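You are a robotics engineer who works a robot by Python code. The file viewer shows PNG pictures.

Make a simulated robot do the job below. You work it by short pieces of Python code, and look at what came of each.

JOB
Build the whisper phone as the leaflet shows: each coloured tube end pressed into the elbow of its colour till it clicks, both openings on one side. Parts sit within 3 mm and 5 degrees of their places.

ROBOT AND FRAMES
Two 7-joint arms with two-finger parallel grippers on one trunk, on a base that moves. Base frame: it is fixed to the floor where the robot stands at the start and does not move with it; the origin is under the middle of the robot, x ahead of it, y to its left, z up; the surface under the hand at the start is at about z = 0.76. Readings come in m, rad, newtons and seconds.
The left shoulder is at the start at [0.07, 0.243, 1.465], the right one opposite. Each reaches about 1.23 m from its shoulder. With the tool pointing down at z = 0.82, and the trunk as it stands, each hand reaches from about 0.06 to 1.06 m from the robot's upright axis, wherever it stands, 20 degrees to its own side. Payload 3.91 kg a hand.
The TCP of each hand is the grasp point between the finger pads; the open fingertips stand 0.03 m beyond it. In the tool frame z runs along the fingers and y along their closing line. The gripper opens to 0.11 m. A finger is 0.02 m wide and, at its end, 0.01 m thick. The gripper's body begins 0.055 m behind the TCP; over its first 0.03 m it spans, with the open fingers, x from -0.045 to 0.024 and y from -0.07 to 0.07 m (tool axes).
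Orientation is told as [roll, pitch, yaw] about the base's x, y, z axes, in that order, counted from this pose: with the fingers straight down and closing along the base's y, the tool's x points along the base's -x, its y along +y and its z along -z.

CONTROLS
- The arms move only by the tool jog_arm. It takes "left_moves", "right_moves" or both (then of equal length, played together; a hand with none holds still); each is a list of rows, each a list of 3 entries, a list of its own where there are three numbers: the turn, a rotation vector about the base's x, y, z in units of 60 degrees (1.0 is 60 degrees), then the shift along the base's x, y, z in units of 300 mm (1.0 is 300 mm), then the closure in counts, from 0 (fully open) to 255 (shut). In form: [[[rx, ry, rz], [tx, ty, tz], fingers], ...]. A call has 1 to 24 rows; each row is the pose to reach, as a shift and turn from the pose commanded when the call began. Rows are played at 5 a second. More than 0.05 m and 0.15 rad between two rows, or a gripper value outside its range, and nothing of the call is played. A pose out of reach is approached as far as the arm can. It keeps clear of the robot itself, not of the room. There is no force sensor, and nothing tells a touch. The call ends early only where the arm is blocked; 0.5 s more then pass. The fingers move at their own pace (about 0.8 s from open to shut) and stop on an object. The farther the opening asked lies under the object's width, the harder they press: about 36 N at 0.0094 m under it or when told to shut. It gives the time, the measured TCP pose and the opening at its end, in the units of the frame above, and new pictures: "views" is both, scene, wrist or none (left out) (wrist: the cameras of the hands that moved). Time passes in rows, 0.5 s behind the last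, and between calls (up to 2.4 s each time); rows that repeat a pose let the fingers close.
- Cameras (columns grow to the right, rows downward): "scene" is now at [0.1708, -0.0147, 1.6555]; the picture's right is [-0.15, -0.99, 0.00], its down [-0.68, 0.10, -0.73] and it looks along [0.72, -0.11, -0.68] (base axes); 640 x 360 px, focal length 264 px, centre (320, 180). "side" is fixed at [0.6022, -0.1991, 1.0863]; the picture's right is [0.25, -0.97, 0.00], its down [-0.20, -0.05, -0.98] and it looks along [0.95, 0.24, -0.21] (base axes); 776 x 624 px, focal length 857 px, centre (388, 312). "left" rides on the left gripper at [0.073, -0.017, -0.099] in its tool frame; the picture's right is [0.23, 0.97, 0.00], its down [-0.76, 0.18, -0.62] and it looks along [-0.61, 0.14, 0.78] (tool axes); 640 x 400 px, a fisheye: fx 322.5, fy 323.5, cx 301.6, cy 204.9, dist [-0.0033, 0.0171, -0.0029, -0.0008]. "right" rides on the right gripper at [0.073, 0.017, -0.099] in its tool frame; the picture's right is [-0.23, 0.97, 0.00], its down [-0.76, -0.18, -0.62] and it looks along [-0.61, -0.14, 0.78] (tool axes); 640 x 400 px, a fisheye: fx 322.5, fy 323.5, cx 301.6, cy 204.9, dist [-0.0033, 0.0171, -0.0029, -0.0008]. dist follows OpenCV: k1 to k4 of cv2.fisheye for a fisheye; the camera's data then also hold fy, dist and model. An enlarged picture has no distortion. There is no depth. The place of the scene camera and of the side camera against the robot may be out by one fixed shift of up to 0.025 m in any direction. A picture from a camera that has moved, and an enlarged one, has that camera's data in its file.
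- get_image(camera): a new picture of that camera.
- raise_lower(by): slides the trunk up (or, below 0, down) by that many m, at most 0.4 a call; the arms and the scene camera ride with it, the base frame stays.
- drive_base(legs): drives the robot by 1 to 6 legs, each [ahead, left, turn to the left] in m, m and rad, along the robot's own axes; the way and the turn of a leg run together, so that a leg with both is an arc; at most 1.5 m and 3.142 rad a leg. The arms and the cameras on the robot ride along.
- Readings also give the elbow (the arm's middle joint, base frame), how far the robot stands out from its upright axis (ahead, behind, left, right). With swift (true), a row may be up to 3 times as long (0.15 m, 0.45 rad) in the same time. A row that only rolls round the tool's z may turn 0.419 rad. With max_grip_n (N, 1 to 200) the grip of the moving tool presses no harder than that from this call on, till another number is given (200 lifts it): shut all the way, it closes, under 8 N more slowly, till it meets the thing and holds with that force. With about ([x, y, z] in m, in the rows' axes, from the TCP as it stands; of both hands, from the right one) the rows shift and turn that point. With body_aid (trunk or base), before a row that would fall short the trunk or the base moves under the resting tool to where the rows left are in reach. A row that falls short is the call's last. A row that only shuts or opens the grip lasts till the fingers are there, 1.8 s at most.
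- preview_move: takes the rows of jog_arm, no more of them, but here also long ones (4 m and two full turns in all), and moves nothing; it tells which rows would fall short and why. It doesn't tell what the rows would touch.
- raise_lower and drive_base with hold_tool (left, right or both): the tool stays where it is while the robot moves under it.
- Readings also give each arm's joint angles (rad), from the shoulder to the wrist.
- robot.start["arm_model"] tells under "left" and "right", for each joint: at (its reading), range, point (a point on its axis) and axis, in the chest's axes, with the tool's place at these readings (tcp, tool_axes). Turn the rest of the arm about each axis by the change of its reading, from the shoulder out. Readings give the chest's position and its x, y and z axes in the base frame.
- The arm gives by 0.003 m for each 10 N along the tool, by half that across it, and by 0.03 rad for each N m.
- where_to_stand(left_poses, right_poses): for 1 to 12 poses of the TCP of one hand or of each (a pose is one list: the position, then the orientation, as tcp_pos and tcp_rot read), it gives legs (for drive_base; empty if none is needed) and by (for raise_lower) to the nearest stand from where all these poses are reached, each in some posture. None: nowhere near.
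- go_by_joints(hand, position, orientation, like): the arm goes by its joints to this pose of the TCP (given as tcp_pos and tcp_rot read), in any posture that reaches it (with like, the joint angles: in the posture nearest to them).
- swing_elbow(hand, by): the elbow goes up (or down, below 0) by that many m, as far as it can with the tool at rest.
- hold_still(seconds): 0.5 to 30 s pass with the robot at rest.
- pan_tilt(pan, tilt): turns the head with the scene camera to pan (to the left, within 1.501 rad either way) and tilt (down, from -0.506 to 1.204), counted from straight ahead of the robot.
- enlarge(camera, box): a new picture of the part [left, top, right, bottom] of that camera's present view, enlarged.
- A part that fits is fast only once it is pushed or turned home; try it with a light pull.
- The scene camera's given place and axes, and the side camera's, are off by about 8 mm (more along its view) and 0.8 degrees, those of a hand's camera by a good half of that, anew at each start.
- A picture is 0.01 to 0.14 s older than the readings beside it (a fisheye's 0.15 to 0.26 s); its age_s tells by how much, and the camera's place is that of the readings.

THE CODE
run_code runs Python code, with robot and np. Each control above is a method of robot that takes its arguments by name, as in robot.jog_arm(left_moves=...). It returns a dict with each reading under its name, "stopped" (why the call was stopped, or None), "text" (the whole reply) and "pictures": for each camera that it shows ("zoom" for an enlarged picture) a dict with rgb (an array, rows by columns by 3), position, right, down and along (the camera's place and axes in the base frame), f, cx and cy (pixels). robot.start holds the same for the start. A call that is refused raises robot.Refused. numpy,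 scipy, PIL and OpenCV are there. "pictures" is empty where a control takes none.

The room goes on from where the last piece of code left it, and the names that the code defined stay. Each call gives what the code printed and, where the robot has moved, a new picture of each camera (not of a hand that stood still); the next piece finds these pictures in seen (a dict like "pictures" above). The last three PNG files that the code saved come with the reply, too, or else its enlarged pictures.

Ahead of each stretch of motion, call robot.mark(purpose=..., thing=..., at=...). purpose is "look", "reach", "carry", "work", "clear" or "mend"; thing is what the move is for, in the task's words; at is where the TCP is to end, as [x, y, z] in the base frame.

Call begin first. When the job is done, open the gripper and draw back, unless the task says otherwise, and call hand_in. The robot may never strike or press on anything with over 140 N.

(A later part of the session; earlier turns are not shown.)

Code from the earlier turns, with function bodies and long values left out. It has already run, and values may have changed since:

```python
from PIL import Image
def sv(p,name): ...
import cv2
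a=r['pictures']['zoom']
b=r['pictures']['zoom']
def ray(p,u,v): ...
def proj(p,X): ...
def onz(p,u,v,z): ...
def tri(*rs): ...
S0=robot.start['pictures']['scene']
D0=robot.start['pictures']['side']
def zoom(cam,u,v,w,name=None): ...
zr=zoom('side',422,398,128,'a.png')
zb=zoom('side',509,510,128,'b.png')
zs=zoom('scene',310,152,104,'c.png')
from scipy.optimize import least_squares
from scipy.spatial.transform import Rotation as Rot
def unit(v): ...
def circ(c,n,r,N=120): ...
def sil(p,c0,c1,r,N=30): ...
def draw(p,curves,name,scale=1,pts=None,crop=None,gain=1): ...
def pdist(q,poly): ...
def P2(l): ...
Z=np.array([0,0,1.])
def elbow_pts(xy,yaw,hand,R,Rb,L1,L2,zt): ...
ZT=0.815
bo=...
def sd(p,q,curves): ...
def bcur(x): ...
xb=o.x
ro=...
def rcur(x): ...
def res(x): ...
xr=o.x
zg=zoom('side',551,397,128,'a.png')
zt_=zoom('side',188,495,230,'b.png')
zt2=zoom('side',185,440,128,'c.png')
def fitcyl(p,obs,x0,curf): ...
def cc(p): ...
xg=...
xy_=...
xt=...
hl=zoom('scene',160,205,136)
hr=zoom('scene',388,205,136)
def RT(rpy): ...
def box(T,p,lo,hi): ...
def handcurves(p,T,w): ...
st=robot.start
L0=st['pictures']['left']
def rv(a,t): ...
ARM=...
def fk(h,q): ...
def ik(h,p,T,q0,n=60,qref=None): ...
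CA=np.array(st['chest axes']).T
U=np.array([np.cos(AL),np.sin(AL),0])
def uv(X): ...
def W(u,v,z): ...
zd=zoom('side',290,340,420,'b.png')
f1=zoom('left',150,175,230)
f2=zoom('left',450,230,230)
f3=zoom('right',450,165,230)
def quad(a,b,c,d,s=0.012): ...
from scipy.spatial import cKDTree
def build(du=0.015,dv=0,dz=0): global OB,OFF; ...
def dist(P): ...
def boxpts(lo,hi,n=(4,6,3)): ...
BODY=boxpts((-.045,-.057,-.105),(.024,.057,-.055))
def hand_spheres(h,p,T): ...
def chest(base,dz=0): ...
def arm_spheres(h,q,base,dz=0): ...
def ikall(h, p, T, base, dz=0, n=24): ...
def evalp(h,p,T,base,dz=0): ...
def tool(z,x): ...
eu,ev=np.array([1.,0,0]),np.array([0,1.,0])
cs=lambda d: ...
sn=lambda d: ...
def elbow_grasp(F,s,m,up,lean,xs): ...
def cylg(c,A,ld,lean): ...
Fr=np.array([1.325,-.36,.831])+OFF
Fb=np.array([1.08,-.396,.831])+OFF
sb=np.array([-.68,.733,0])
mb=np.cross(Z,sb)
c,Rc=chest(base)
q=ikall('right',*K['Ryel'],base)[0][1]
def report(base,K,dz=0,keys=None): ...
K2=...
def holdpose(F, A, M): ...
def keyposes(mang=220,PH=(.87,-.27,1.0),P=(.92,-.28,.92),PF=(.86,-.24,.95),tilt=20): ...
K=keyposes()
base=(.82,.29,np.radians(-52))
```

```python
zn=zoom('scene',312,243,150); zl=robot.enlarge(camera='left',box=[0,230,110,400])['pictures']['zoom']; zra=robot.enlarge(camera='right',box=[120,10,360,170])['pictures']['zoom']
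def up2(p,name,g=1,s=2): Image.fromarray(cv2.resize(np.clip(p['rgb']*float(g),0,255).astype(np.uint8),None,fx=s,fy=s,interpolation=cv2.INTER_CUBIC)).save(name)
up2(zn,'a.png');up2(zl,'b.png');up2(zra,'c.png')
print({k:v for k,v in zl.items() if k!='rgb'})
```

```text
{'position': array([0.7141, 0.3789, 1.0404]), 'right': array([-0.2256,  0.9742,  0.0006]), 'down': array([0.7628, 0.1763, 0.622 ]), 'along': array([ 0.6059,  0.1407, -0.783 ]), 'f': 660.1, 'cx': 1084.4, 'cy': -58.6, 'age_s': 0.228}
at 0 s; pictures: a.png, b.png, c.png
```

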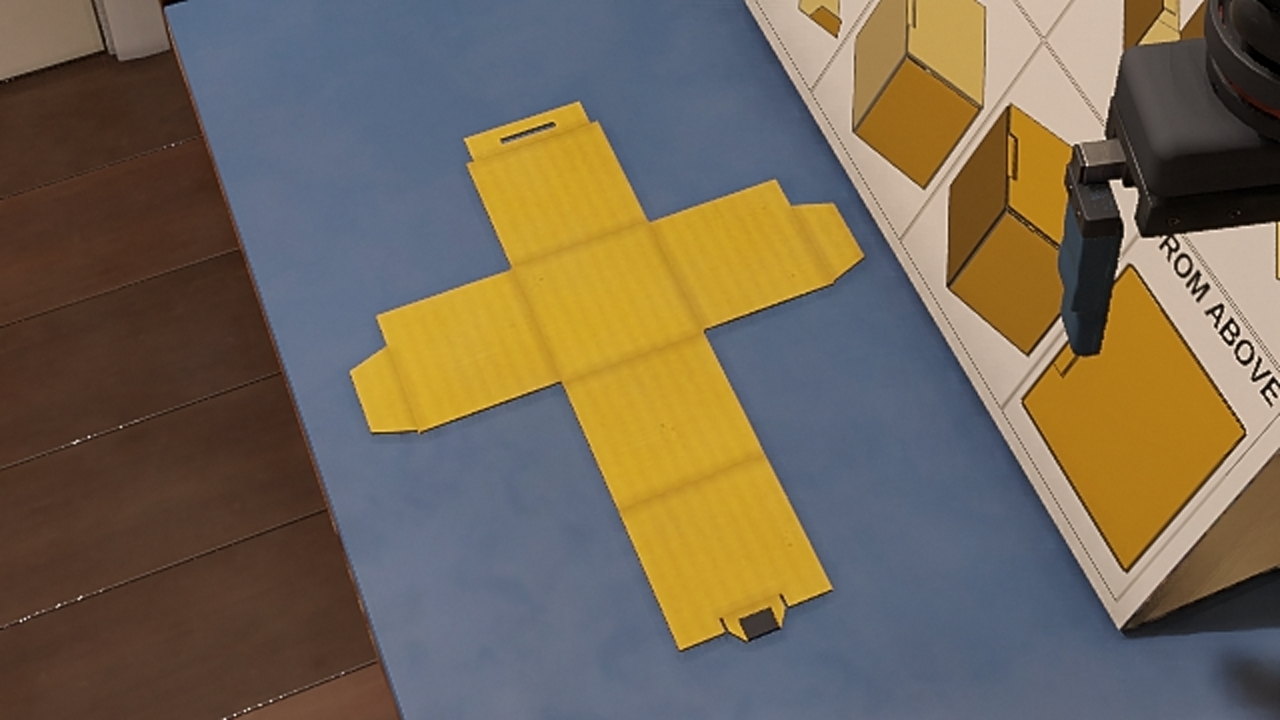

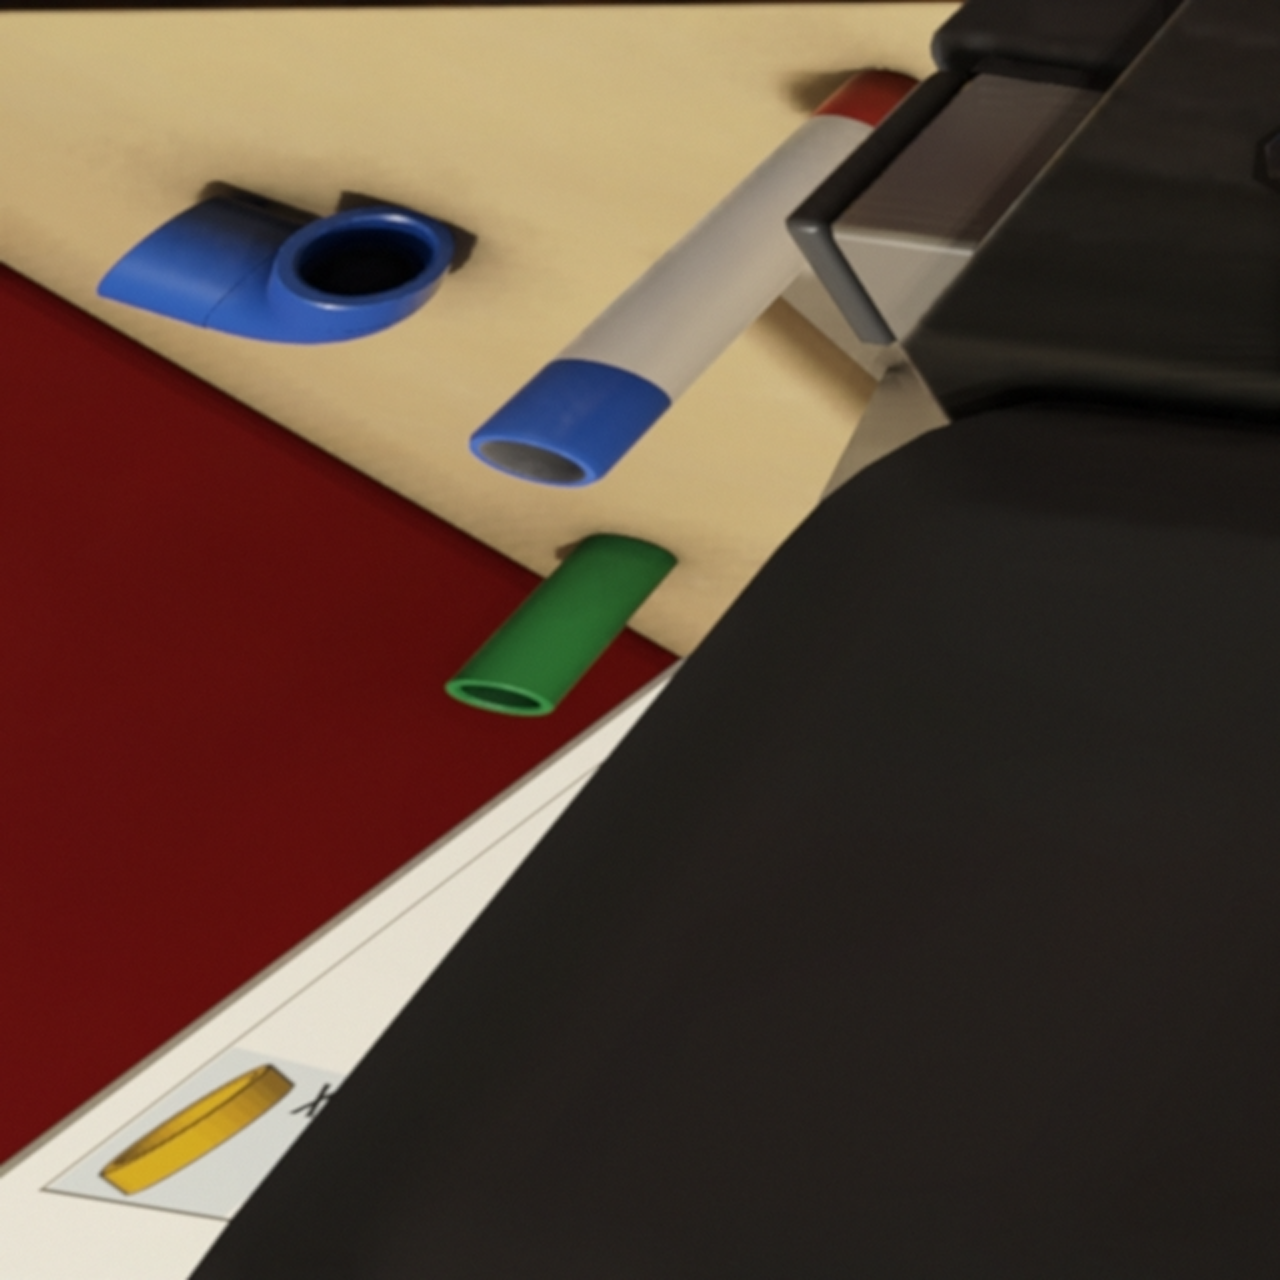

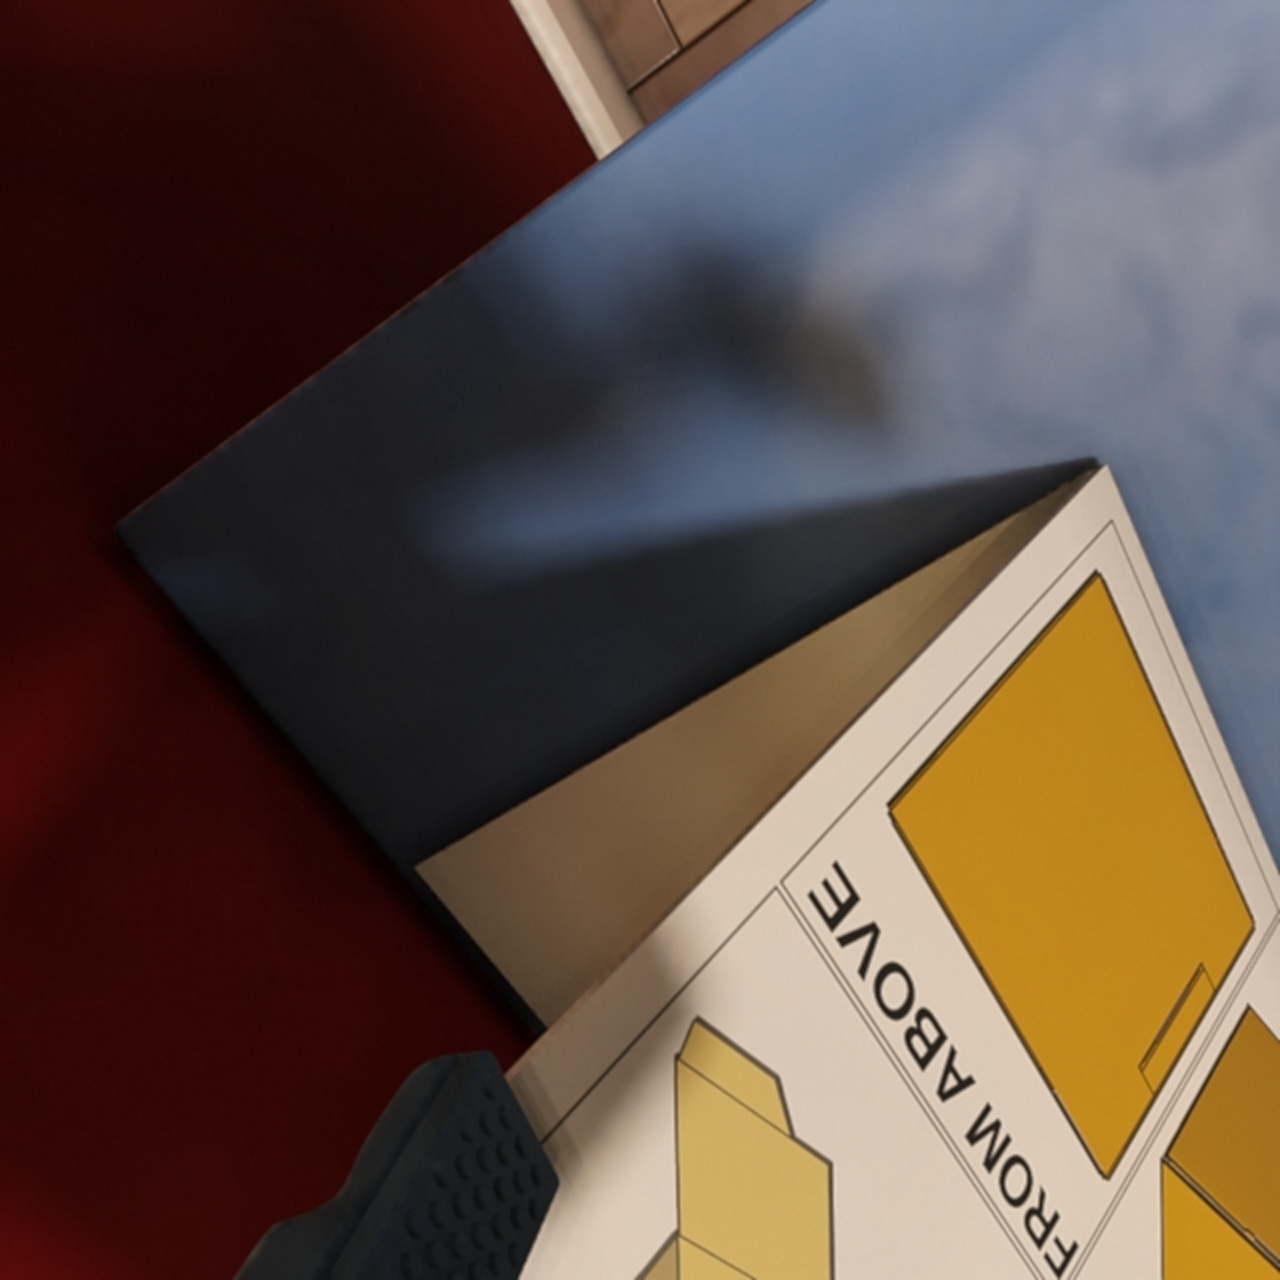

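```python
CAL={c:np.zeros(6) for c in('scene','side','left','right')}; SH=np.zeros(3)
def cor(p,cam,CAL_=None,SH_=None):
    C=(CAL if CAL_ is None else CAL_)[cam]; s=SH if SH_ is None else SH_
    R=np.c_[p['right'],p['down'],p['along']]; uu,_,vv=np.linalg.svd(R); R=uu@vv
    q=dict(p); q['position']=np.array(p['position'])+R@C[:3]+(s if cam in('scene','side') else 0)
    R2=R@Rot.from_rotvec(C[3:]).as_matrix(); q['right'],q['down'],q['along']=R2.T
    return q
OBS=[] # (name or fixed point, cam, pic, u, v, sigma)
def ob(n,cam,p,u,v,s=1,sig=1.): OBS.append((n,cam,{k:w for k,w in p.items() if k!='rgb'},u/s,v/s,sig))
def tp(r,h,x,y,z): return np.array(r[h+'_tcp_pos'])+RT(r[h+'_tcp_rot'])@np.array([x,y,z])
for cam,p,h,xyz,q in [('left',f1,'left',(.01,-.055,.03),(976,443)),('left',f1,'left',(-.01,-.055,.03),(972,597)),('left',f2,'left',(.01,.055,.03),(376,352)),('left',f2,'left',(-.01,.055,.03),(302,480)),
  ('right',f3,'right',(.01,.055,.03),(324,479)),('right',f3,'right',(-.01,.055,.03),(325,637)),('right',zra,'right',(.01,-.055,.03),(489,1050)),('right',zra,'right',(-.01,-.055,.03),(558,1188)),
  ('scene',hr,'right',(.01,.055,.03),(433,710)),('scene',hl,'left',(.01,-.055,.03),(905,634)),('scene',hl,'left',(.01,.055,.03),(572,676))]:
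    ob(tp(st,h,*xyz),cam,p,*q,2,3 if cam!='scene' else 2)
for n,q1,q2 in [('A1',(815,9),(680,650)),('A2',(481,178),(832,588)),('A3',(1221,429),(372,432)),('A4',(1212,538),(350,373)),('A5',(848,547),(562,381)),('A6',(857,732),(511,267)),('A7',(293,785),(863,257)),('A8',(322,862),(833,203))]:
    ob(n,'right',f3,*q1,2); ob(n,'scene',zn,*q2,2)
for n,q1,q2 in [('la1',(1107,466),(1122,628)),('la2',(1098,572),(1127,571)),('la3',(889,806),(1245,434)),('la4',(1254,928),(1023,403))]:
    ob(n,'right',zra,*q1,2); ob(n,'scene',zn,*q2,2)
ob('tube','left',zl,534,460,2);ob('tube','side',zt2,382,155,1,2);ob('tube','scene',b,389,208)
ob('green','left',zl,499,697,2);ob('green','side',zg,396,141,1,2);ob('green','scene',zs,338,55)
ob('blue','left',zl,364,260,2);ob('blue','side',zb,147,334,1,3);ob('blue','scene',zs,321,279)
ob('yel','side',zr,680,331,1,2);ob('yel','scene',zs,247,98)
ob('red','side',zr,300,342,1,2);ob('red','scene',zs,181,118)
ob('Bfar','side',zg,415,67,1,2);ob('Bfar','scene',a,593,164)
ob('lb1','side',zt_,99,438,1,3);ob('lb1','scene',b,282,298);ob('lb2','side',zd,374,39,1,2);ob('lb2','scene',a,421,253,1,2)
ob('Bnear','side',D0,24,607);ob('Bnear','scene',zn,163,6,2,3)
ob('Fleg','left',f1,1097,815,2,3)
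def bundle(verbose=True):
    global CAL,SH,PT
    names=sorted({o[0] for o in OBS if isinstance(o[0],str)}); names=[n for n in names if sum(isinstance(o[0],str) and o[0]==n for o in OBS)>1]
    O=[o for o in OBS if not isinstance(o[0],str) or o[0] in names]
    X0=[tri(*[ray(cor(o[2],o[1]),o[3],o[4]) for o in O if isinstance(o[0],str) and o[0]==n])[0] for n in names]
    cams=list(CAL)
    def un(x): return {c:x[6*i:6*i+6] for i,c in enumerate(cams)},x[24:27],dict(zip(names,x[27:].reshape(-1,3)))
    def res(x):
        C,s,P=un(x); r=[]
        for n,cam,p,u,v,sig in O: r.append((proj(cor(p,cam,C,s),P[n] if isinstance(n,str) else n)[0]-[u,v])/sig)
        for c in cams:
            k=1 if c in('scene','side') else .55; r.append(C[c]/(k*np.array([.005,.005,.009,.008,.008,.008])))
        r.append(s/.014); zA=[P[n][2] for n in names if n[0]=='A']; r.append((np.array(zA)-np.mean(zA))/.001)
        r.append([(P['red'][2]-P['blue'][2])/.0005,(P['yel'][2]-P['blue'][2]+.0006)/.0007])
        return np.concatenate(r)
    o=least_squares(res,np.r_[np.concatenate([CAL[c] for c in cams]),SH,np.ravel(X0)],x_scale=.001,loss='soft_l1',f_scale=2)
    CAL,SH,PT=un(o.x)
    if verbose:
        for c in cams: print(c,CAL[c])
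        print('shift',SH); cov=np.linalg.inv(o.jac.T@o.jac); sdv=np.sqrt(np.diag(cov))[27:].reshape(-1,3)
        for n,s_ in zip(names,sdv): print(n,PT[n],uv(PT[n]),s_)
        print([(n if isinstance(n,str) else 'f',cam,np.round(o.fun[2*i:2*i+2],1).tolist()) for i,(n,cam,*_) in enumerate(O) if np.abs(o.fun[2*i:2*i+2]).max()>1.5])
bundle()
```

```text
scene [ 0.002  -0.0075  0.0047  0.004  -0.007  -0.0012]
side [-0.0028  0.0059 -0.0056 -0.0089  0.0069 -0.0045]
left [-0.0025 -0.0013 -0.0019 -0.0039 -0.0012 -0.0096]
right [ 0.0024  0.0035 -0.0025 -0.0009 -0.0016 -0.0036]
shift [ 0.0133 -0.0059 -0.0098]
A1 [ 0.6429 -0.0756  0.7579] [ 0.6047 -0.2309  0.7579] [0.0012 0.0009 0.0024]
A2 [ 0.6607 -0.1434  0.7579] [ 0.6054 -0.3011  0.7579] [0.0012 0.0007 0.0025]
A3 [0.765  0.0476 0.7579] [ 0.7533 -0.1415  0.7579] [0.0017 0.0011 0.0025]
A4 [0.7977 0.057  0.7584] [ 0.7873 -0.1404  0.7584] [0.0019 0.0012 0.0026]
A5 [ 0.7786 -0.039   0.7583] [ 0.7453 -0.2288  0.7583] [0.0018 0.0009 0.0025]
A6 [ 0.8453 -0.0213  0.7579] [ 0.8142 -0.228   0.7579] [0.0021 0.001  0.0026]
A7 [ 0.8272 -0.1897  0.7577] [ 0.7553 -0.3868  0.7577] [0.0021 0.0009 0.0026]
A8 [ 0.8611 -0.1811  0.7578] [ 0.7904 -0.3868  0.7578] [0.0023 0.0009 0.0026]
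Bfar [ 1.7465 -0.1574  0.7664] [ 1.6545 -0.581   0.7664] [0.0099 0.003  0.0043]
Bnear [1.0444 0.1478 0.7607] [ 1.0487 -0.1129  0.7607] [0.0058 0.004  0.0043]
blue [ 1.2117 -0.1204  0.7817] [ 1.1452 -0.414   0.7817] [0.0038 0.0015 0.003 ]
green [ 1.4742 -0.1661  0.8262] [ 1.3884 -0.5227  0.8262] [0.0064 0.0021 0.0035]
la1 [ 0.6231 -0.2573  0.7648] [ 0.541  -0.4023  0.7648] [0.0011 0.0008 0.0035]
la2 [ 0.6392 -0.2628  0.7804] [ 0.5552 -0.4116  0.7804] [0.0012 0.0007 0.0037]
la3 [ 0.6507 -0.3055  0.8558] [ 0.5559 -0.4558  0.8558] [0.0019 0.0011 0.0052]
la4 [ 0.7263 -0.2402  0.7782] [ 0.6452 -0.4111  0.7782] [0.0023 0.0008 0.0042]
lb1 [1.1549 0.1594 0.7582] [ 1.1587 -0.1288  0.7582] [0.0039 0.0016 0.0028]
lb2 [1.1869 0.0164 1.0236] [ 1.1547 -0.2752  1.0236] [0.0044 0.0016 0.0023]
red [ 1.4588 -0.0172  0.7817] [ 1.41   -0.3745  0.7817] [0.0056 0.0019 0.003 ]
tube [1.108  0.0595 0.8804] [ 1.0887 -0.2141  0.8804] [0.0026 0.001  0.002 ]
yel [ 1.4837 -0.0806  0.7811] [ 1.4186 -0.4421  0.7811] [0.0058 0.002  0.0031]
[]
at 0 s; pictures: none, as the robot has not moved
```

```python
RAW=dict(zb=zb,zr=zr,zg=zg,zt_=zt_,zd=zd,D0=D0,S0=S0,L0=L0)
def refit(ZT_):
    global zb,zr,zg,zt_,ZT,xb,xr,xg,xy_,xt
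    ZT=ZT_; zb,zr,zg,zt_=[cor(RAW[k],'side') for k in('zb','zr','zg','zt_')]
    F0=onz(zb,150,330,ZT+.0185)
    o=least_squares(lambda x:(lambda c:np.concatenate([sd(zb,bo[k],c[k]) for k in bo]))(bcur(x)),np.r_[F0[:2],xb[2:]*np.r_[1,np.full(7,.0185/xb[3])]],x_scale=[.001,.001,.03]+[.001]*7); xb=o.x; print('blue',xb,np.degrees(xb[2]),np.sqrt(np.mean(o.fun**2)))
    F0=onz(zr,300,340,ZT+.0185)
    o=least_squares(lambda x:(lambda c:np.concatenate([sd(zr,ro[k],c[k]) for k in ro]))(rcur(x)),[F0[0],F0[1],xr[2],ZT],x_scale=[.001,.001,.03,.001]); xr=o.x; print('red',xr,np.degrees(xr[2]),np.sqrt(np.mean(o.fun**2)))
    g0=onz(zg,385,480,ZT)
    xg=fitcyl(zg,dict(sil=[(290,170),(281,450),(501,175),(489,460)],top=[(395,172),(340,166),(460,168)],bot=[(385,513),(330,505),(440,510)],inn=[(316,141),(477,147),(395,124)]),[g0[0],g0[1],.0185,.064,.0145],cc(zg))
    y0=onz(zr,680,420,ZT)
    xy_=fitcyl(zr,dict(sil=P2([(1161,480),(1159,620)]),top=P2([(1360,526),(1250,514),(1480,515)]),bot=P2([(1360,698),(1250,686),(1480,686)]),inn=P2([(1208,465),(1513,465),(1360,421)])),[y0[0],y0[1],.0185,.017,.0145],cc(zr))
    t0=onz(zt_,403,580,ZT)
    xt=fitcyl(zt_,dict(sil=[(310,80),(323,300),(338,560),(443,70),(456,300),(467,550)],top=[(375,19),(375,59),(312,44),(438,34)],b1=[(370,156),(420,148)],b2=[(390,525),(440,515)],bot=[(395,611),(440,601)]),[t0[0],t0[1],.0135,.122,.0125,.02],cc(zt_))
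refit(.762)
Dc=cor(D0,'side');Sc=cor(S0,'scene');Lc=cor(L0,'left');zdc=cor(zd,'side')
print('leafB base',[uv(onz(Dc,*q,ZT+.002)) for q in[(104,528),(345,526),(355,376)]]); print('fins',[uv(onz(zdc,*q,ZT+.003)) for q in[(473,576),(490,414)]])
print('leafB tops',uv(tri(ray(cor(a,'scene'),293,17),ray(Dc,318,167))[0]),uv(PT['lb2']))
def onplane(p,u,v,n,d):
    o,r=ray(p,u,v); return o+r*(d-o@n)/(r@n)
print('fin tops',uv(onplane(zdc,334,156,U,uv(onz(zdc,473,576,ZT+.003))[0])),uv(onplane(zdc,388,96,U,uv(onz(zdc,490,414,ZT+.003))[0])))
X,e=tri(ray(Sc,301,77),ray(Dc,553,176)); print('corner',uv(X),e,[uv(onz(Sc,*q,X[2])) for q in [(340,119),(383,165),(470,260)]])
print('tableA',[uv(onz(Sc,*q,.757)) for q in[(257,202),(301,336),(426,279)]],'tabB right',uv(onz(Dc,625,441,ZT)),uv(onz(Dc,556,356,ZT)))
print('door',[uv(onz(Sc,*q,0)) for q in[(248,207),(145,238)]],'handle',uv(tri(ray(Sc,184,98),ray(Dc,46,166))[0]))
print('leafA',uv(onz(Sc,321,196,.764)),uv(onplane(Sc,355,141,U,uv(onz(Sc,321,196,.764))[0])))
print('legs',[uv(onz(Lc,*q,0)) for q in[(195,64),(198,84),(221,209),(530,142)]])
```

```text
blue [ 1.216  -0.1197  2.5686  0.0179  0.022   0.02    0.0255  0.0134  0.0142  0.0185] 147.17010436643824 1.5993159885568446
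red [ 1.4771 -0.0133  3.4283  0.7579] 196.4251068690506 2.303976959008869
[ 1.4842 -0.1659  0.0178  0.0617  0.014 ] 1.3914880951556727
[ 1.4918 -0.0797  0.0179  0.017   0.0139] 0.9594792567357356
[1.1065 0.0583 0.013  0.1192 0.0122 0.02  ] 1.260385238092444
leafB base [array([ 1.155 , -0.1318,  0.764 ]), array([ 1.1595, -0.3187,  0.764 ]), array([ 1.5678, -0.3136,  0.764 ])]
fins [array([ 1.2393, -0.3074,  0.765 ]), array([ 1.4869, -0.3049,  0.765 ])]
leafB tops [ 1.5741 -0.2717  1.0219] [ 1.1547 -0.2752  1.0236]
fin tops [ 1.2393 -0.2469  0.9653] [ 1.4869 -0.2448  0.964 ]
corner [ 1.734  -0.5825  1.0028] [0.0005, 0.0005] [array([ 1.1827, -0.5858,  1.0028]), array([ 0.8093, -0.5887,  1.0028]), array([ 0.3745, -0.5875,  1.0028])]
tableA [array([ 1.0425, -0.1142,  0.757 ]), array([ 0.4486, -0.1169,  0.757 ]), array([ 0.4508, -0.5845,  0.757 ])] tabB right [ 1.3513 -0.5915  0.762 ] [ 1.6736 -0.5858  0.762 ]
door [array([ 1.7481, -0.0706,  0.    ]), array([1.736 , 0.6961, 0.    ])] handle [1.6765 0.0925 1.0154]
leafA [ 0.9596 -0.395   0.764 ] [ 0.9596 -0.5454  1.0289]
legs [array([ 1.0158, -0.1742,  0.    ]), array([ 1.0878, -0.1738,  0.    ]), array([ 1.636 , -0.1733,  0.    ]), array([1.285 , 1.1422, 0.    ])]
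at 0 s; pictures: none, as the robot has not moved
```

```python
def build(du=0,dv=0,dz=0):
    global OB,OFF
    OFF=np.array([du,dv,dz])
    pts=[quad((1.153,-.129,.76),(1.578,-.129,.76),(1.578,-.276,1.026),(1.153,-.276,1.026)),quad((1.155,-.13,.764),(1.57,-.13,.764),(1.57,-.318,.764),(1.155,-.318,.764)),
     quad((1.239,-.14,.765),(1.239,-.307,.765),(1.239,-.246,.965),(1.239,-.246,.965)),quad((1.487,-.14,.765),(1.487,-.307,.765),(1.487,-.246,.965),(1.487,-.246,.965)),
     quad((.538,-.396,.76),(.963,-.396,.76),(.963,-.545,1.03),(.538,-.545,1.03)),
     quad((.448,-.113,.76),(1.66,-.113,.76),(1.66,-.585,.76),(.448,-.585,.76),.02),
     quad((1.66,-.03,1.015),(1.66,.11,1.015),(1.73,.11,1.015),(1.73,-.03,1.015))]
    OB=cKDTree(np.vstack(pts)+OFF)
build()
def dist(P): return np.minimum(OB.query(P)[0],np.minimum(P[:,1]+.585-OFF[1],1.73+OFF[0]-P[:,0]))
ER,RB,L1,L2=.0179,.022,.020,.0255
def mouth_grasp(F,s,m,up,lean,dep=.010):
    c=F-s*(L1+RB)+m*.035; z=-up*cs(lean)+m*sn(lean); return c-z*(.03-dep),tool(z,m)
def sock_grasp(F,s,up,xs=1,d=.0115,dep=.013): return F-s*d+up*(.03-dep),tool(-up,s*xs)
Fr=np.array([1.418,-.375,.778]); Fb=np.array([1.148,-.414,.778])
def keyposes(mang=225,PH=(.90,-.27,.96),P=(.90,-.27,.89),PF=(.87,-.23,.92),tilt=20):
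    M=np.array([cs(mang),sn(mang),0]); Ah=np.cross(Z,M); PH=np.array(PH);P=np.array(P);PF=np.array(PF)
    A2=Ah*cs(tilt)+Z*sn(tilt); up2=np.cross(M,A2)
    return {'Rred':mouth_grasp(Fr,-eu,ev,Z,22),'Rho':mouth_grasp(PH,Ah,M,Z,22),'Lho':holdpose(PH,Ah,M),'Lhold':holdpose(P,Z,M),
     'Rtube':cylg(np.array([1.087,-.215,.86]),Z,-eu,12),'Rins':cylg(P+Z*.11,Z,-eu,12),'Rgreen':cylg(np.array([1.39,-.524,.805]),Z,ev,12),'Rins2':cylg(P+Z*.155,Z,ev,12),'Ryel':cylg(np.array([1.42,-.443,.778]),Z,ev,0),
     'Rblue':sock_grasp(Fb,sb,Z),'Lfin':holdpose(PF,A2,M),'Rfin':sock_grasp(PF+A2*.08,-A2,up2)}
K=keyposes()
for k,(p,T) in K.items():
    h='left' if k[0]=='L' else 'right'; P,r=hand_spheres(h,p,T); print(k,p,'hand clr',round((dist(P)-r).min(),3))
for base in [(.88,.30,np.radians(-55)),(.88,.27,np.radians(-48)),(.94,.32,np.radians(-55))]: report(base,K)
base=(.9,.29,np.radians(-52))
for k,(p,T) in K.items():
    h='left' if k[0]=='L' else 'right'
    for a_ in evalp(h,p,T,base):
        if a_[0] in((70,) if h=='right' else (20,50)): print(k,a_[0],a_[1].round(2),a_[4].round(2))
```

```text
Rred [ 1.46   -0.3475  0.7965] hand clr 0.033
Rho [ 0.8509 -0.2598  0.9785] hand clr 0.21
Lho [ 0.9035 -0.2481  0.96  ] hand clr 0.095
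Lhold [ 0.9127 -0.2573  0.877 ] hand clr 0.067
Rtube [ 1.0839 -0.215   0.8747] hand clr 0.037
Rins [ 0.8969 -0.27    1.0147] hand clr 0.207
Rgreen [ 1.39   -0.5209  0.8197] hand clr 0.032
Rins2 [ 0.9    -0.2669  1.0597] hand clr 0.216
Ryel [ 1.42  -0.443  0.793] hand clr 0.084
Rblue [ 1.1558 -0.4224  0.795 ] hand clr 0.09
Lfin [ 0.8741 -0.2086  0.9156] hand clr 0.087
Rfin [ 0.9267 -0.2867  0.9673] hand clr 0.17
base (0.88, 0.3) -55.0 0
  Rred -10:-31/0.1 0:-29/0.1 10:-25/0.2 20:-21/0.2 30:-16/0.2 40:-10/0.3 50:-4/0.3 60:3/0.3 70:9/0.3 80:14/0.3 90:20/0.3 100:25/0.3 110:27/0.3 120:30/0.3 130:31/0.2
  Rho -10:241/0.1 0:230/0.0 60:240/0.0 70:240/0.1 80:240/0.2 90:200/0.2 100:158/0.2 110:125/0.2 120:101/0.1
  Lho -10:109/0.1 0:109/0.1 10:109/0.1 20:109/0.2 30:109/0.7 30:109/0.2 40:109/0.7 40:109/0.1 50:109/0.7 50:109/0.7 60:108/0.6 60:108/0.7 70:106/0.7 80:104/0.6 90:103/0.5 100:102/0.3 110:102/0.2 120:102/0.1
  Lhold -10:67/0.3 0:67/0.4 10:67/0.5 20:67/0.6 30:67/0.6 30:67/0.6 40:67/0.7 40:67/0.1 50:67/0.0 50:67/0.1 60:67/0.1 60:67/0.6 70:66/0.7 80:64/0.6 90:63/0.5 100:61/0.3 110:61/0.2 120:61/0.1
  Rtube -10:79/0.2 0:79/0.2 10:79/0.3 20:79/0.3 30:79/0.4 40:79/0.5 50:79/0.5 60:79/0.5 70:79/0.5 80:79/0.5 90:79/0.5 100:79/0.5 110:79/0.4 120:79/0.2 130:79/0.0
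  Rins 30:178/0.1 40:195/0.2 50:235/0.2 60:265/0.2 70:265/0.2 80:265/0.2 90:236/0.2 100:197/0.2 110:164/0.2 140:110/0.1 150:109/0.1
  Rgreen -10:-27/0.2 0:-26/0.2 10:-20/0.3 20:-10/0.3 30:4/0.4 40:19/0.4 50:34/0.5 60:49/0.5 70:54/0.5 80:54/0.5 90:54/0.5 100:54/0.5 110:54/0.5 120:54/0.4 130:54/0.2 140:54/0.0
  Rins2 50:240/0.1 60:288/0.1 70:274/0.1 80:229/0.1 90:190/0.1 100:157/0.1 110:132/0.1 120:116/0.0 130:108/0.0 140:111/0.1
  Ryel -10:-39/0.1 0:-39/0.2 10:-33/0.2 20:-28/0.3 30:-19/0.3 40:-8/0.4 50:5/0.4 60:18/0.4 70:31/0.4 80:43/0.4 90:53/0.4 100:60/0.4 110:66/0.4 120:69/0.4 130:71/0.2 140:71/0.0
  Rblue -10:34/0.3 0:48/0.3 10:59/0.3 20:68/0.3 30:76/0.4 40:82/0.4 50:87/0.5 60:91/0.6 70:87/0.7 80:85/0.8 90:86/0.9 100:90/0.7 110:96/0.5 120:97/0.3 130:97/0.2
  Lfin -10:110/0.1 0:110/0.1 10:110/0.1 20:110/0.6 20:110/0.1 30:110/0.7 30:110/0.3 40:110/0.7 50:110/0.4 50:110/0.7 60:110/0.2 60:110/0.7 70:110/0.7 80:110/0.5 90:110/0.4 100:110/0.3 110:110/0.1 120:110/0.0
  Rfin -10:229/0.2 0:217/0.2 10:207/0.2 20:198/0.2 30:191/0.2 40:197/0.2 50:228/0.2 60:249/0.2 70:249/0.2 80:249/0.2 90:222/0.2 100:179/0.2 110:143/0.2 120:115/0.1
base (0.88, 0.27) -48.00000000000001 0
  Rred -10:-48/0.2 0:-53/0.2 10:-53/0.3 20:-50/0.4 30:-39/0.4 40:-22/0.5 50:-3/0.5 60:16/0.5 70:33/0.6 80:47/0.6 90:56/0.6 100:62/0.5 110:66/0.5 120:67/0.4 130:67/0.2 140:66/0.0
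  Rho -10:241/0.1 0:239/0.1 60:240/0.0 70:240/0.1 80:221/0.1 90:168/0.1 100:121/0.1 110:84/0.1 120:56/0.1
  Lho -10:109/0.1 0:109/0.1 10:109/0.1 20:109/0.2 30:109/0.6 30:109/0.2 40:109/0.7 40:109/0.0 50:109/0.7 50:109/0.5 60:108/0.7 60:108/0.7 70:106/0.6 80:105/0.6 90:104/0.4 100:103/0.3 110:102/0.2 120:103/0.1
  Lhold -10:67/0.4 0:67/0.4 10:67/0.5 20:67/0.6 30:67/0.6 40:67/0.6 40:67/0.2 50:67/0.1 60:67/0.1 60:67/0.6 70:67/0.6 80:65/0.5 90:64/0.4 100:62/0.3 110:61/0.1 120:62/0.0
  Rtube -10:79/0.2 0:79/0.3 10:79/0.3 20:79/0.3 30:79/0.4 40:79/0.4 50:79/0.4 60:79/0.4 70:79/0.4 80:79/0.4 90:79/0.4 100:64/0.4 110:43/0.4 120:35/0.2
  Rins 30:183/0.1 40:199/0.1 50:237/0.1 60:265/0.1 70:265/0.1 80:264/0.1 90:215/0.1 100:170/0.1 110:132/0.1 130:77/0.1 140:63/0.1 150:58/0.1
  Rgreen -10:-57/0.2 0:-47/0.3 10:-30/0.4 20:-9/0.5 30:12/0.5 40:33/0.6 50:53/0.6 60:54/0.7 70:54/0.7 80:54/0.7 90:54/0.7 100:54/0.7 110:54/0.6 120:54/0.4 130:54/0.2 140:54/0.0
  Rins2 
  Ryel -10:-55/0.2 0:-55/0.3 10:-53/0.4 20:-39/0.4 30:-20/0.5 40:-1/0.5 50:18/0.6 60:37/0.6 70:55/0.6 80:73/0.7 90:85/0.7 100:92/0.6 110:92/0.5 120:92/0.4 130:92/0.2 140:92/0.0
  Rblue -10:36/0.3 0:51/0.3 10:63/0.3 20:73/0.3 30:80/0.4 40:86/0.4 50:86/0.5 60:79/0.6 70:74/0.7 80:72/0.8 90:72/0.9 100:71/0.8 110:54/0.5 120:46/0.3 130:46/0.1
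  Lfin -10:110/0.1 0:110/0.1 10:110/0.1 20:110/0.1 30:110/0.7 30:110/0.3 40:110/0.7 50:110/0.5 50:110/0.7 60:110/0.3 60:110/0.7 70:110/0.6 80:110/0.5 90:110/0.3 100:110/0.2 110:110/0.1
  Rfin -10:237/0.1 0:226/0.1 10:216/0.1 20:207/0.1 30:199/0.1 40:204/0.1 50:233/0.1 60:249/0.1 70:249/0.1 80:249/0.1 90:196/0.1 100:147/0.1 110:106/0.1 120:74/0.1
base (0.94, 0.32) -55.0 0
  Rred -10:-49/0.2 0:-56/0.2 10:-51/0.3 20:-51/0.3 30:-42/0.4 40:-31/0.4 50:-17/0.4 60:-2/0.5 70:12/0.5 80:25/0.5 90:35/0.5 100:43/0.5 110:48/0.5 120:51/0.4 130:52/0.2 140:53/0.0
  Rho -10:241/0.2 0:241/0.1 10:235/0.0 20:229/0.0 40:227/0.0 50:240/0.0 60:240/0.1 70:240/0.2 80:240/0.2 90:240/0.2 100:232/0.2 110:191/0.2 120:158/0.1
  Lho -10:109/0.1 0:109/0.1 10:109/0.2 20:109/0.5 20:109/0.3 30:109/0.6 30:109/0.4 40:109/0.1 40:109/0.6 50:107/0.3 50:107/0.6 60:105/0.4 60:105/0.6 70:104/0.6 80:102/0.6 90:101/0.4 100:100/0.3 110:100/0.2 120:101/0.1
  Lhold -10:67/0.3 0:67/0.4 10:67/0.5 20:67/0.5 30:67/0.6 30:67/0.5 40:67/0.3 50:67/0.1 50:67/0.5 60:66/0.6 70:64/0.6 80:62/0.5 90:60/0.4 100:59/0.3 110:59/0.2 120:60/0.0
  Rtube -10:79/0.2 0:79/0.2 10:79/0.3 20:79/0.3 30:79/0.4 40:79/0.4 50:79/0.4 60:79/0.4 70:79/0.4 80:79/0.4 90:79/0.4 100:79/0.4 110:79/0.4 120:79/0.2 130:79/0.0
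  Rins 30:207/0.1 40:219/0.2 50:247/0.2 60:265/0.2 70:265/0.2 80:265/0.2 90:265/0.2 100:265/0.2 110:235/0.2 130:176/0.1 140:156/0.2 150:144/0.2
  Rgreen -10:-48/0.2 0:-48/0.3 10:-44/0.4 20:-31/0.4 30:-14/0.5 40:6/0.5 50:25/0.6 60:44/0.6 70:54/0.6 80:54/0.7 90:54/0.7 100:54/0.6 110:54/0.6 120:54/0.4 130:54/0.2 140:54/0.0
  Rins2 40:207/0.0 50:244/0.1 60:288/0.1 70:288/0.1 80:288/0.1 90:268/0.1 100:231/0.1 110:200/0.1 120:175/0.0 130:158/0.1 140:149/0.1 150:148/0.1
  Ryel -10:-52/0.2 0:-53/0.3 10:-56/0.3 20:-53/0.4 30:-40/0.4 40:-24/0.5 50:-6/0.5 60:13/0.6 70:31/0.6 80:48/0.6 90:61/0.6 100:71/0.6 110:77/0.5 120:81/0.4 130:83/0.2 140:83/0.0
  Rblue -10:23/0.3 0:37/0.3 10:51/0.3 20:61/0.3 30:69/0.4 40:77/0.4 50:82/0.5 60:87/0.6 70:90/0.7 80:93/0.8 90:93/0.9 100:96/0.8 110:96/0.6 120:96/0.3 130:96/0.2
  Lfin -10:110/0.1 0:110/0.1 10:110/0.0 20:110/0.6 20:110/0.1 30:110/0.6 30:110/0.4 40:110/0.2 40:110/0.6 50:110/0.1 50:110/0.6 60:110/0.6 70:110/0.6 80:110/0.5 90:110/0.4 100:110/0.2 110:110/0.1 120:110/0.0
  Rfin -10:233/0.2 0:226/0.2 10:221/0.2 20:219/0.2 30:220/0.2 40:227/0.2 50:244/0.2 60:249/0.2 70:249/0.2 80:249/0.2 90:249/0.2 100:250/0.2 110:211/0.2 120:175/0.1
Rred 70 [ 0.97  0.08 -1.37  0.72  1.44 -1.33  1.21] [ 1.02 -0.28  1.16]
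Rho 70 [-0.08  1.01 -0.54  2.39  0.48 -1.88 -0.81] [ 0.4  -0.2   1.16]
Lho 20 [ 0.17  0.18 -1.1   1.77  1.48 -0.34 -2.8 ] [1.25 0.34 0.94]
Lho 50 [ 0.56  0.28 -1.55  1.77  1.42  0.08 -2.42] [1.4  0.23 1.02]
Lho 50 [ 0.56  0.28 -1.55  1.77 -1.72 -0.08  0.72] [1.4  0.23 1.02]
Lhold 20 [ 0.16  0.16 -1.1   1.59  1.91 -0.37  1.44] [1.24 0.33 0.94]
Lhold 50 [ 0.52  0.25 -1.55  1.59 -2.65 -0.19  0.04] [1.37 0.24 1.  ]
Rtube 70 [ 0.45  0.86 -1.15  2.1   0.7  -1.28  0.22] [ 0.56 -0.29  1.13]
Rins 70 [-0.25  1.02 -0.19  2.38  0.91 -1.46 -0.15] [ 0.37 -0.17  1.18]
Rgreen 70 [ 0.96  0.25 -1.3   0.89  0.83 -1.23  1.37] [ 0.94 -0.32  1.17]
Rins2 70 [-0.01  1.07 -0.43  2.48  0.72 -1.73  1.6 ] [ 0.4  -0.23  1.19]
Ryel 70 [ 0.95  0.18 -1.34  0.84  1.04 -1.25  1.34] [ 0.97 -0.3   1.16]
Rblue 70 [ 0.65  0.66 -1.13  1.51  0.89 -1.35  0.68] [ 0.68 -0.33  1.12]
Lfin 20 [ 0.15  0.22 -1.19  1.74 -1.46  0.26 -0.24] [1.25 0.36 0.94]
Lfin 20 [ 0.15  0.22 -1.19  1.74  1.68 -0.26  2.9 ] [1.25 0.36 0.94]
Lfin 50 [ 0.54  0.28 -1.64  1.74  1.34  0.18 -2.73] [1.39 0.24 1.01]
Lfin 50 [ 0.54  0.28 -1.64  1.74 -1.8  -0.18  0.41] [1.39 0.24 1.01]
Rfin 70 [-0.18  1.   -0.39  2.34  0.54 -1.33  0.73] [ 0.38 -0.17  1.16]
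at 0 s; pictures: none, as the robot has not moved
```

```python
def frame(t,mang=252,beta=20):
    mh=np.array([cs(mang),sn(mang),0]); M=mh*cs(beta)-Z*sn(beta); Av=mh*sn(beta)+Z*cs(beta); A=np.cross(Z,mh)*cs(t)+Av*sn(t); return A,M,np.cross(M,A)
def keyposes(PH=(.97,-.33,.94),P=(.98,-.32,.87),PF=(.95,-.31,.90)):
    PH=np.array(PH);P=np.array(P);PF=np.array(PF); Ah,M,uph=frame(25); A,_,_=frame(90)
    return {'Rred':mouth_grasp(Fr,-eu,ev,Z,22),'Rho':mouth_grasp(PH,Ah,M,uph,22),'Lho':holdpose(PH,Ah,M),'Lho0':holdpose(PH-M*.1,Ah,M),'Lhold':holdpose(P,A,M),
     'Rtube':cylg(np.array([1.087,-.215,.86]),Z,-eu,12),'Rins':cylg(P+A*.11,A,-eu,12),'Rgreen':cylg(np.array([1.39,-.524,.805]),Z,ev,12),'Rins2':cylg(P+A*.155,A,-M,12),'Ryel':cylg(np.array([1.42,-.443,.778]),Z,ev,0),
     'Rblue':sock_grasp(Fb,sb,Z),'Lfin':holdpose(PF,Ah,M),'Rfin':sock_grasp(PF+Ah*.08,-Ah,uph)}
K=keyposes()
for k,(p,T) in K.items():
    h='left' if k[0]=='L' else 'right'; P,r=hand_spheres(h,p,T); print(k,p,'hand clr',round((dist(P)-r).min(),3))
for base in [(.88,.26,np.radians(-46)),(.90,.26,np.radians(-50))]: report(base,K)
base=(.88,.26,np.radians(-47))
for k,(p,T) in K.items():
    h='left' if k[0]=='L' else 'right'
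    for a_ in evalp(h,p,T,base):
        if a_[0] in((70,) if h=='right' else (20,40)): print(k,a_[0],a_[1].round(2),a_[4].round(2))
```

```text
Rred [ 1.46   -0.3475  0.7965] hand clr 0.033
Rho [ 0.9185 -0.3401  0.9297] hand clr 0.115
Lho [ 0.9646 -0.3085  0.941 ] hand clr 0.063
Lho0 [ 0.9936 -0.2191  0.9752] hand clr 0.1
Lhold [ 0.9866 -0.2997  0.8639] hand clr 0.08
Rtube [ 1.0839 -0.215   0.8747] hand clr 0.037
Rins [ 0.9637 -0.3606  0.9872] hand clr 0.092
Rgreen [ 1.39   -0.5209  0.8197] hand clr 0.032
Rins2 [ 0.963  -0.3724  1.0305] hand clr 0.122
Ryel [ 1.42  -0.443  0.793] hand clr 0.084
Rblue [ 1.1558 -0.4224  0.795 ] hand clr 0.09
Lfin [ 0.9446 -0.2885  0.901 ] hand clr 0.082
Rfin [ 1.0163 -0.351   0.9508] hand clr 0.093
base (0.88, 0.26) -46.0 0
  Rred -10:-51/0.2 0:-55/0.3 10:-56/0.3 20:-58/0.4 30:-41/0.4 40:-20/0.5 50:1/0.6 60:22/0.6 70:41/0.6 80:56/0.6 90:65/0.6 100:70/0.6 110:74/0.5 120:74/0.4 130:74/0.2 140:72/0.0
  Rho -10:196/0.1 0:193/0.2 10:189/0.2 20:188/0.2 30:192/0.2 40:196/0.2 50:196/0.2 60:196/0.2 70:196/0.2 80:196/0.2 90:196/0.2 100:176/0.2 110:130/0.2 120:90/0.2
  Lho -10:123/0.3 0:123/0.4 10:123/0.5 20:123/0.5 30:123/0.6 40:123/0.6 50:120/0.6 60:118/0.6 70:115/0.6 80:113/0.5 90:111/0.4 100:110/0.3 110:111/0.2 120:112/0.1 130:114/0.0
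  Lho0 -10:180/0.4 0:180/0.5 10:180/0.5 20:180/0.5 30:180/0.5 40:180/0.5 50:180/0.5 60:180/0.5 70:157/0.5 80:163/0.5 90:167/0.4 100:179/0.3 110:179/0.2 120:179/0.1
  Lhold -10:88/0.3 0:88/0.3 10:88/0.0 20:88/0.0 30:88/0.4 40:88/0.6 50:87/0.6 60:85/0.6 70:83/0.6 80:81/0.5 90:80/0.4 100:79/0.3 110:78/0.2 120:79/0.0
  Rtube -10:79/0.2 0:79/0.3 10:79/0.3 20:79/0.3 30:79/0.4 40:79/0.4 50:79/0.4 60:79/0.4 70:79/0.4 80:79/0.4 90:79/0.4 100:49/0.4 110:29/0.4 120:21/0.2
  Rins 30:115/0.1 40:115/0.2 50:115/0.3 60:115/0.4 70:115/0.4 80:115/0.4 90:115/0.4 100:115/0.4 110:90/0.4 120:66/0.0 140:38/0.1 140:38/0.1 150:36/0.1 150:36/0.1
  Rgreen -10:-57/0.3 0:-45/0.3 10:-27/0.4 20:-5/0.5 30:17/0.6 40:39/0.6 50:54/0.6 60:54/0.7 70:54/0.7 80:54/0.8 90:54/0.8 100:54/0.7 110:54/0.6 120:54/0.4 130:54/0.2 140:54/0.0
  Rins2 50:137/0.1 60:137/0.2 70:137/0.3 80:137/0.3 90:118/0.3 100:89/0.3 110:66/0.3 130:44/0.1 140:44/0.2 150:53/0.2
  Ryel -10:-54/0.2 0:-58/0.3 10:-48/0.4 20:-34/0.5 30:-14/0.5 40:5/0.6 50:25/0.6 60:45/0.7 70:64/0.7 80:81/0.7 90:92/0.7 100:92/0.7 110:92/0.5 120:92/0.4 130:92/0.2 140:92/0.0
  Rblue -10:37/0.3 0:52/0.3 10:64/0.3 20:74/0.3 30:82/0.3 40:87/0.4 50:83/0.5 60:76/0.6 70:71/0.7 80:68/0.8 90:67/0.9 100:56/0.8 110:39/0.6 120:31/0.3 130:31/0.1
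  Lfin -10:138/0.4 0:138/0.4 10:138/0.5 20:138/0.6 30:138/0.6 40:135/0.6 50:132/0.6 60:127/0.6 70:123/0.6 80:120/0.5 90:118/0.4 100:116/0.3 110:116/0.2 120:117/0.1
  Rfin -10:133/0.0 0:133/0.1 10:133/0.2 20:133/0.3 30:133/0.4 40:133/0.4 50:133/0.4 60:133/0.4 70:133/0.4 80:133/0.4 90:133/0.4 100:114/0.4 110:80/0.4 120:54/0.2
base (0.9, 0.26) -50.0 0
  Rred -10:-49/0.2 0:-55/0.2 10:-55/0.3 20:-56/0.4 30:-43/0.4 40:-24/0.5 50:-3/0.5 60:18/0.5 70:38/0.6 80:53/0.6 90:62/0.6 100:68/0.5 110:72/0.5 120:73/0.3 130:72/0.2 140:71/0.0
  Rho -10:196/0.2 0:192/0.3 10:189/0.3 20:189/0.3 30:193/0.3 40:196/0.3 50:196/0.3 60:196/0.3 70:196/0.3 80:196/0.3 90:196/0.3 100:190/0.3 110:144/0.3 120:104/0.2
  Lho -10:123/0.3 0:123/0.4 10:123/0.5 20:123/0.6 30:123/0.6 40:121/0.6 50:118/0.6 60:115/0.6 70:111/0.6 80:109/0.6 90:107/0.4 100:107/0.3 110:107/0.2 120:108/0.1 130:111/0.0
  Lho0 -10:180/0.4 0:180/0.4 10:180/0.4 20:180/0.4 30:180/0.4 40:180/0.4 50:180/0.4 60:151/0.4 70:132/0.4 80:150/0.4 90:157/0.4 100:173/0.3 110:177/0.2 120:176/0.1
  Lhold -10:88/0.4 0:88/0.2 20:88/0.2 30:88/0.5 40:88/0.7 50:85/0.7 60:83/0.7 70:81/0.6 80:79/0.5 90:76/0.4 100:75/0.3 110:75/0.2 120:75/0.0
  Rtube -10:79/0.2 0:79/0.3 10:79/0.3 20:79/0.3 30:79/0.4 40:79/0.4 50:79/0.4 60:79/0.4 70:79/0.4 80:79/0.4 90:79/0.4 100:61/0.4 110:39/0.3 120:29/0.1
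  Rins 30:115/0.1 40:115/0.2 50:115/0.3 60:115/0.4 70:115/0.4 80:115/0.4 90:115/0.4 100:115/0.4 110:103/0.4 120:78/0.1 140:49/0.0 140:49/0.0 150:46/0.1 150:46/0.1
  Rgreen -10:-57/0.2 0:-48/0.3 10:-31/0.4 20:-9/0.5 30:13/0.5 40:34/0.6 50:54/0.6 60:54/0.7 70:54/0.7 80:54/0.7 90:54/0.7 100:54/0.7 110:54/0.5 120:54/0.4 130:54/0.2 140:54/0.0
  Rins2 50:137/0.1 60:137/0.2 70:137/0.3 80:137/0.3 90:130/0.3 100:101/0.3 110:79/0.3 120:63/0.0 130:55/0.1 140:55/0.1 150:62/0.1
  Ryel -10:-54/0.2 0:-55/0.3 10:-49/0.3 20:-38/0.4 30:-19/0.5 40:1/0.5 50:21/0.6 60:41/0.6 70:60/0.6 80:78/0.7 90:90/0.7 100:92/0.6 110:92/0.5 120:92/0.4 130:92/0.2 140:92/0.0
  Rblue -10:35/0.3 0:50/0.3 10:62/0.3 20:72/0.3 30:80/0.3 40:86/0.4 50:86/0.5 60:79/0.6 70:74/0.7 80:71/0.8 90:71/0.9 100:66/0.8 110:49/0.5 120:40/0.3 130:39/0.1
  Lfin -10:138/0.4 0:138/0.5 10:138/0.5 20:138/0.6 30:136/0.6 40:133/0.6 50:128/0.6 60:123/0.6 70:119/0.6 80:115/0.5 90:112/0.4 100:111/0.3 110:111/0.2 120:112/0.1
  Rfin 0:133/0.1 10:133/0.2 20:133/0.3 30:133/0.4 40:133/0.4 50:133/0.4 60:133/0.4 70:133/0.4 80:133/0.4 90:133/0.4 100:127/0.4 110:93/0.4 120:66/0.2
Rred 70 [ 0.94  0.18 -1.35  0.84  1.43 -1.31  1.31] [ 1.   -0.32  1.16]
Rho 70 [-0.41  0.92 -0.14  2.26  0.62 -1.15 -1.28] [ 0.37 -0.18  1.15]
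Lho 20 [ 0.21  0.15 -1.15  1.83  0.03 -0.57 -1.77] [1.22 0.31 0.94]
Lho 40 [ 0.47  0.22 -1.43  1.83 -0.21 -0.59 -1.24] [1.33 0.25 0.99]
Lho0 20 [ 0.12  0.29 -1.12  2.05  0.05 -0.63 -1.8 ] [1.25 0.4  0.94]
Lho0 40 [ 0.41  0.38 -1.41  2.05 -0.21 -0.65 -1.28] [1.37 0.33 1.  ]
Lhold 20 [ 0.17  0.18 -1.13  1.71  0.06 -0.41 -2.96] [1.22 0.34 0.94]
Lhold 40 [ 0.42  0.25 -1.42  1.71 -0.32 -0.45 -2.3 ] [1.33 0.28 0.98]
Rtube 70 [ 0.4   0.88 -1.13  2.14  0.65 -1.29  0.32] [ 0.57 -0.34  1.13]
Rins 70 [-0.08  1.01 -0.26  2.11  1.31 -1.37 -0.22] [ 0.43 -0.28  1.17]
Rgreen 70 [ 0.92  0.34 -1.27  1.    0.81 -1.27  1.46] [ 0.93 -0.37  1.16]
Rins2 70 [ 0.14  1.05 -0.43  2.19  1.14 -1.63  1.81] [ 0.46 -0.32  1.19]
Ryel 70 [ 0.92  0.27 -1.31  0.95  1.02 -1.26  1.43] [ 0.96 -0.35  1.15]
Rblue 70 [ 0.58  0.72 -1.07  1.59  0.86 -1.35  0.76] [ 0.68 -0.36  1.12]
Lfin 20 [ 0.19  0.17 -1.21  1.79 -0.09 -0.5  -1.66] [1.22 0.33 0.94]
Lfin 40 [ 0.45  0.23 -1.49  1.79 -0.35 -0.57 -1.11] [1.33 0.26 0.99]
Rfin 70 [-0.07  0.98 -0.38  2.11  1.13 -1.07  0.14] [ 0.44 -0.27  1.15]
at 0 s; pictures: none, as the robot has not moved
```

```python
robot.mark(purpose="look",thing="way to the table with the whisper phone parts",at=list(st['right_tcp_pos']))
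r=robot.pan_tilt(pan=-0.3,tilt=1.12); print(r['text']); R_=r
S1=cor(r['pictures']['scene'],'scene')
draw(S1,[np.vstack([np.linspace(a_,b_,10) for a_,b_ in zip([(-.27,-.27,0),(.27,-.27,0),(.27,.27,0)],[(.27,-.27,0),(.27,.27,0),(-.27,.27,0)])])],'a.png',2,gain=1.8);
```

```text
clock: 1.2
left_tcp_pos: [0.7861, 0.3965, 0.9428]
left_tcp_rot: [-0.002, 0.001, 0.0]
left_width: 0.1101
left_joint angles: [0.55, 0.724, -0.628, 1.553, 0.871, -1.646, 0.445]
left_elbow: [0.3152, 0.5856, 1.1205]
right_tcp_pos: [0.6441, -0.2859, 0.9827]
right_tcp_rot: [-0.003, 0.002, 0.001]
right_width: 0.1102
right_joint angles: [0.206, 0.445, -0.26, 1.979, 0.532, -2.014, 0.438]
right_elbow: [0.2056, -0.4685, 0.9925]
trunk travel left (down, up): [-0.91, 0.03]
robot x, y, heading: [0.0001, 0.0014, 0.001]
stands out: [0.84, 0.27, 0.684, 0.555]
chest position: [0.0105, 0.0012, 1.4648]
chest axes: [[1.0, 0.0, -0.0077], [0.0, 1.0, -0.001], [0.0077, 0.001, 1.0]]
head pan, tilt: [-0.298, 1.122]
at 1 s; pictures: scene, side, a.png
```

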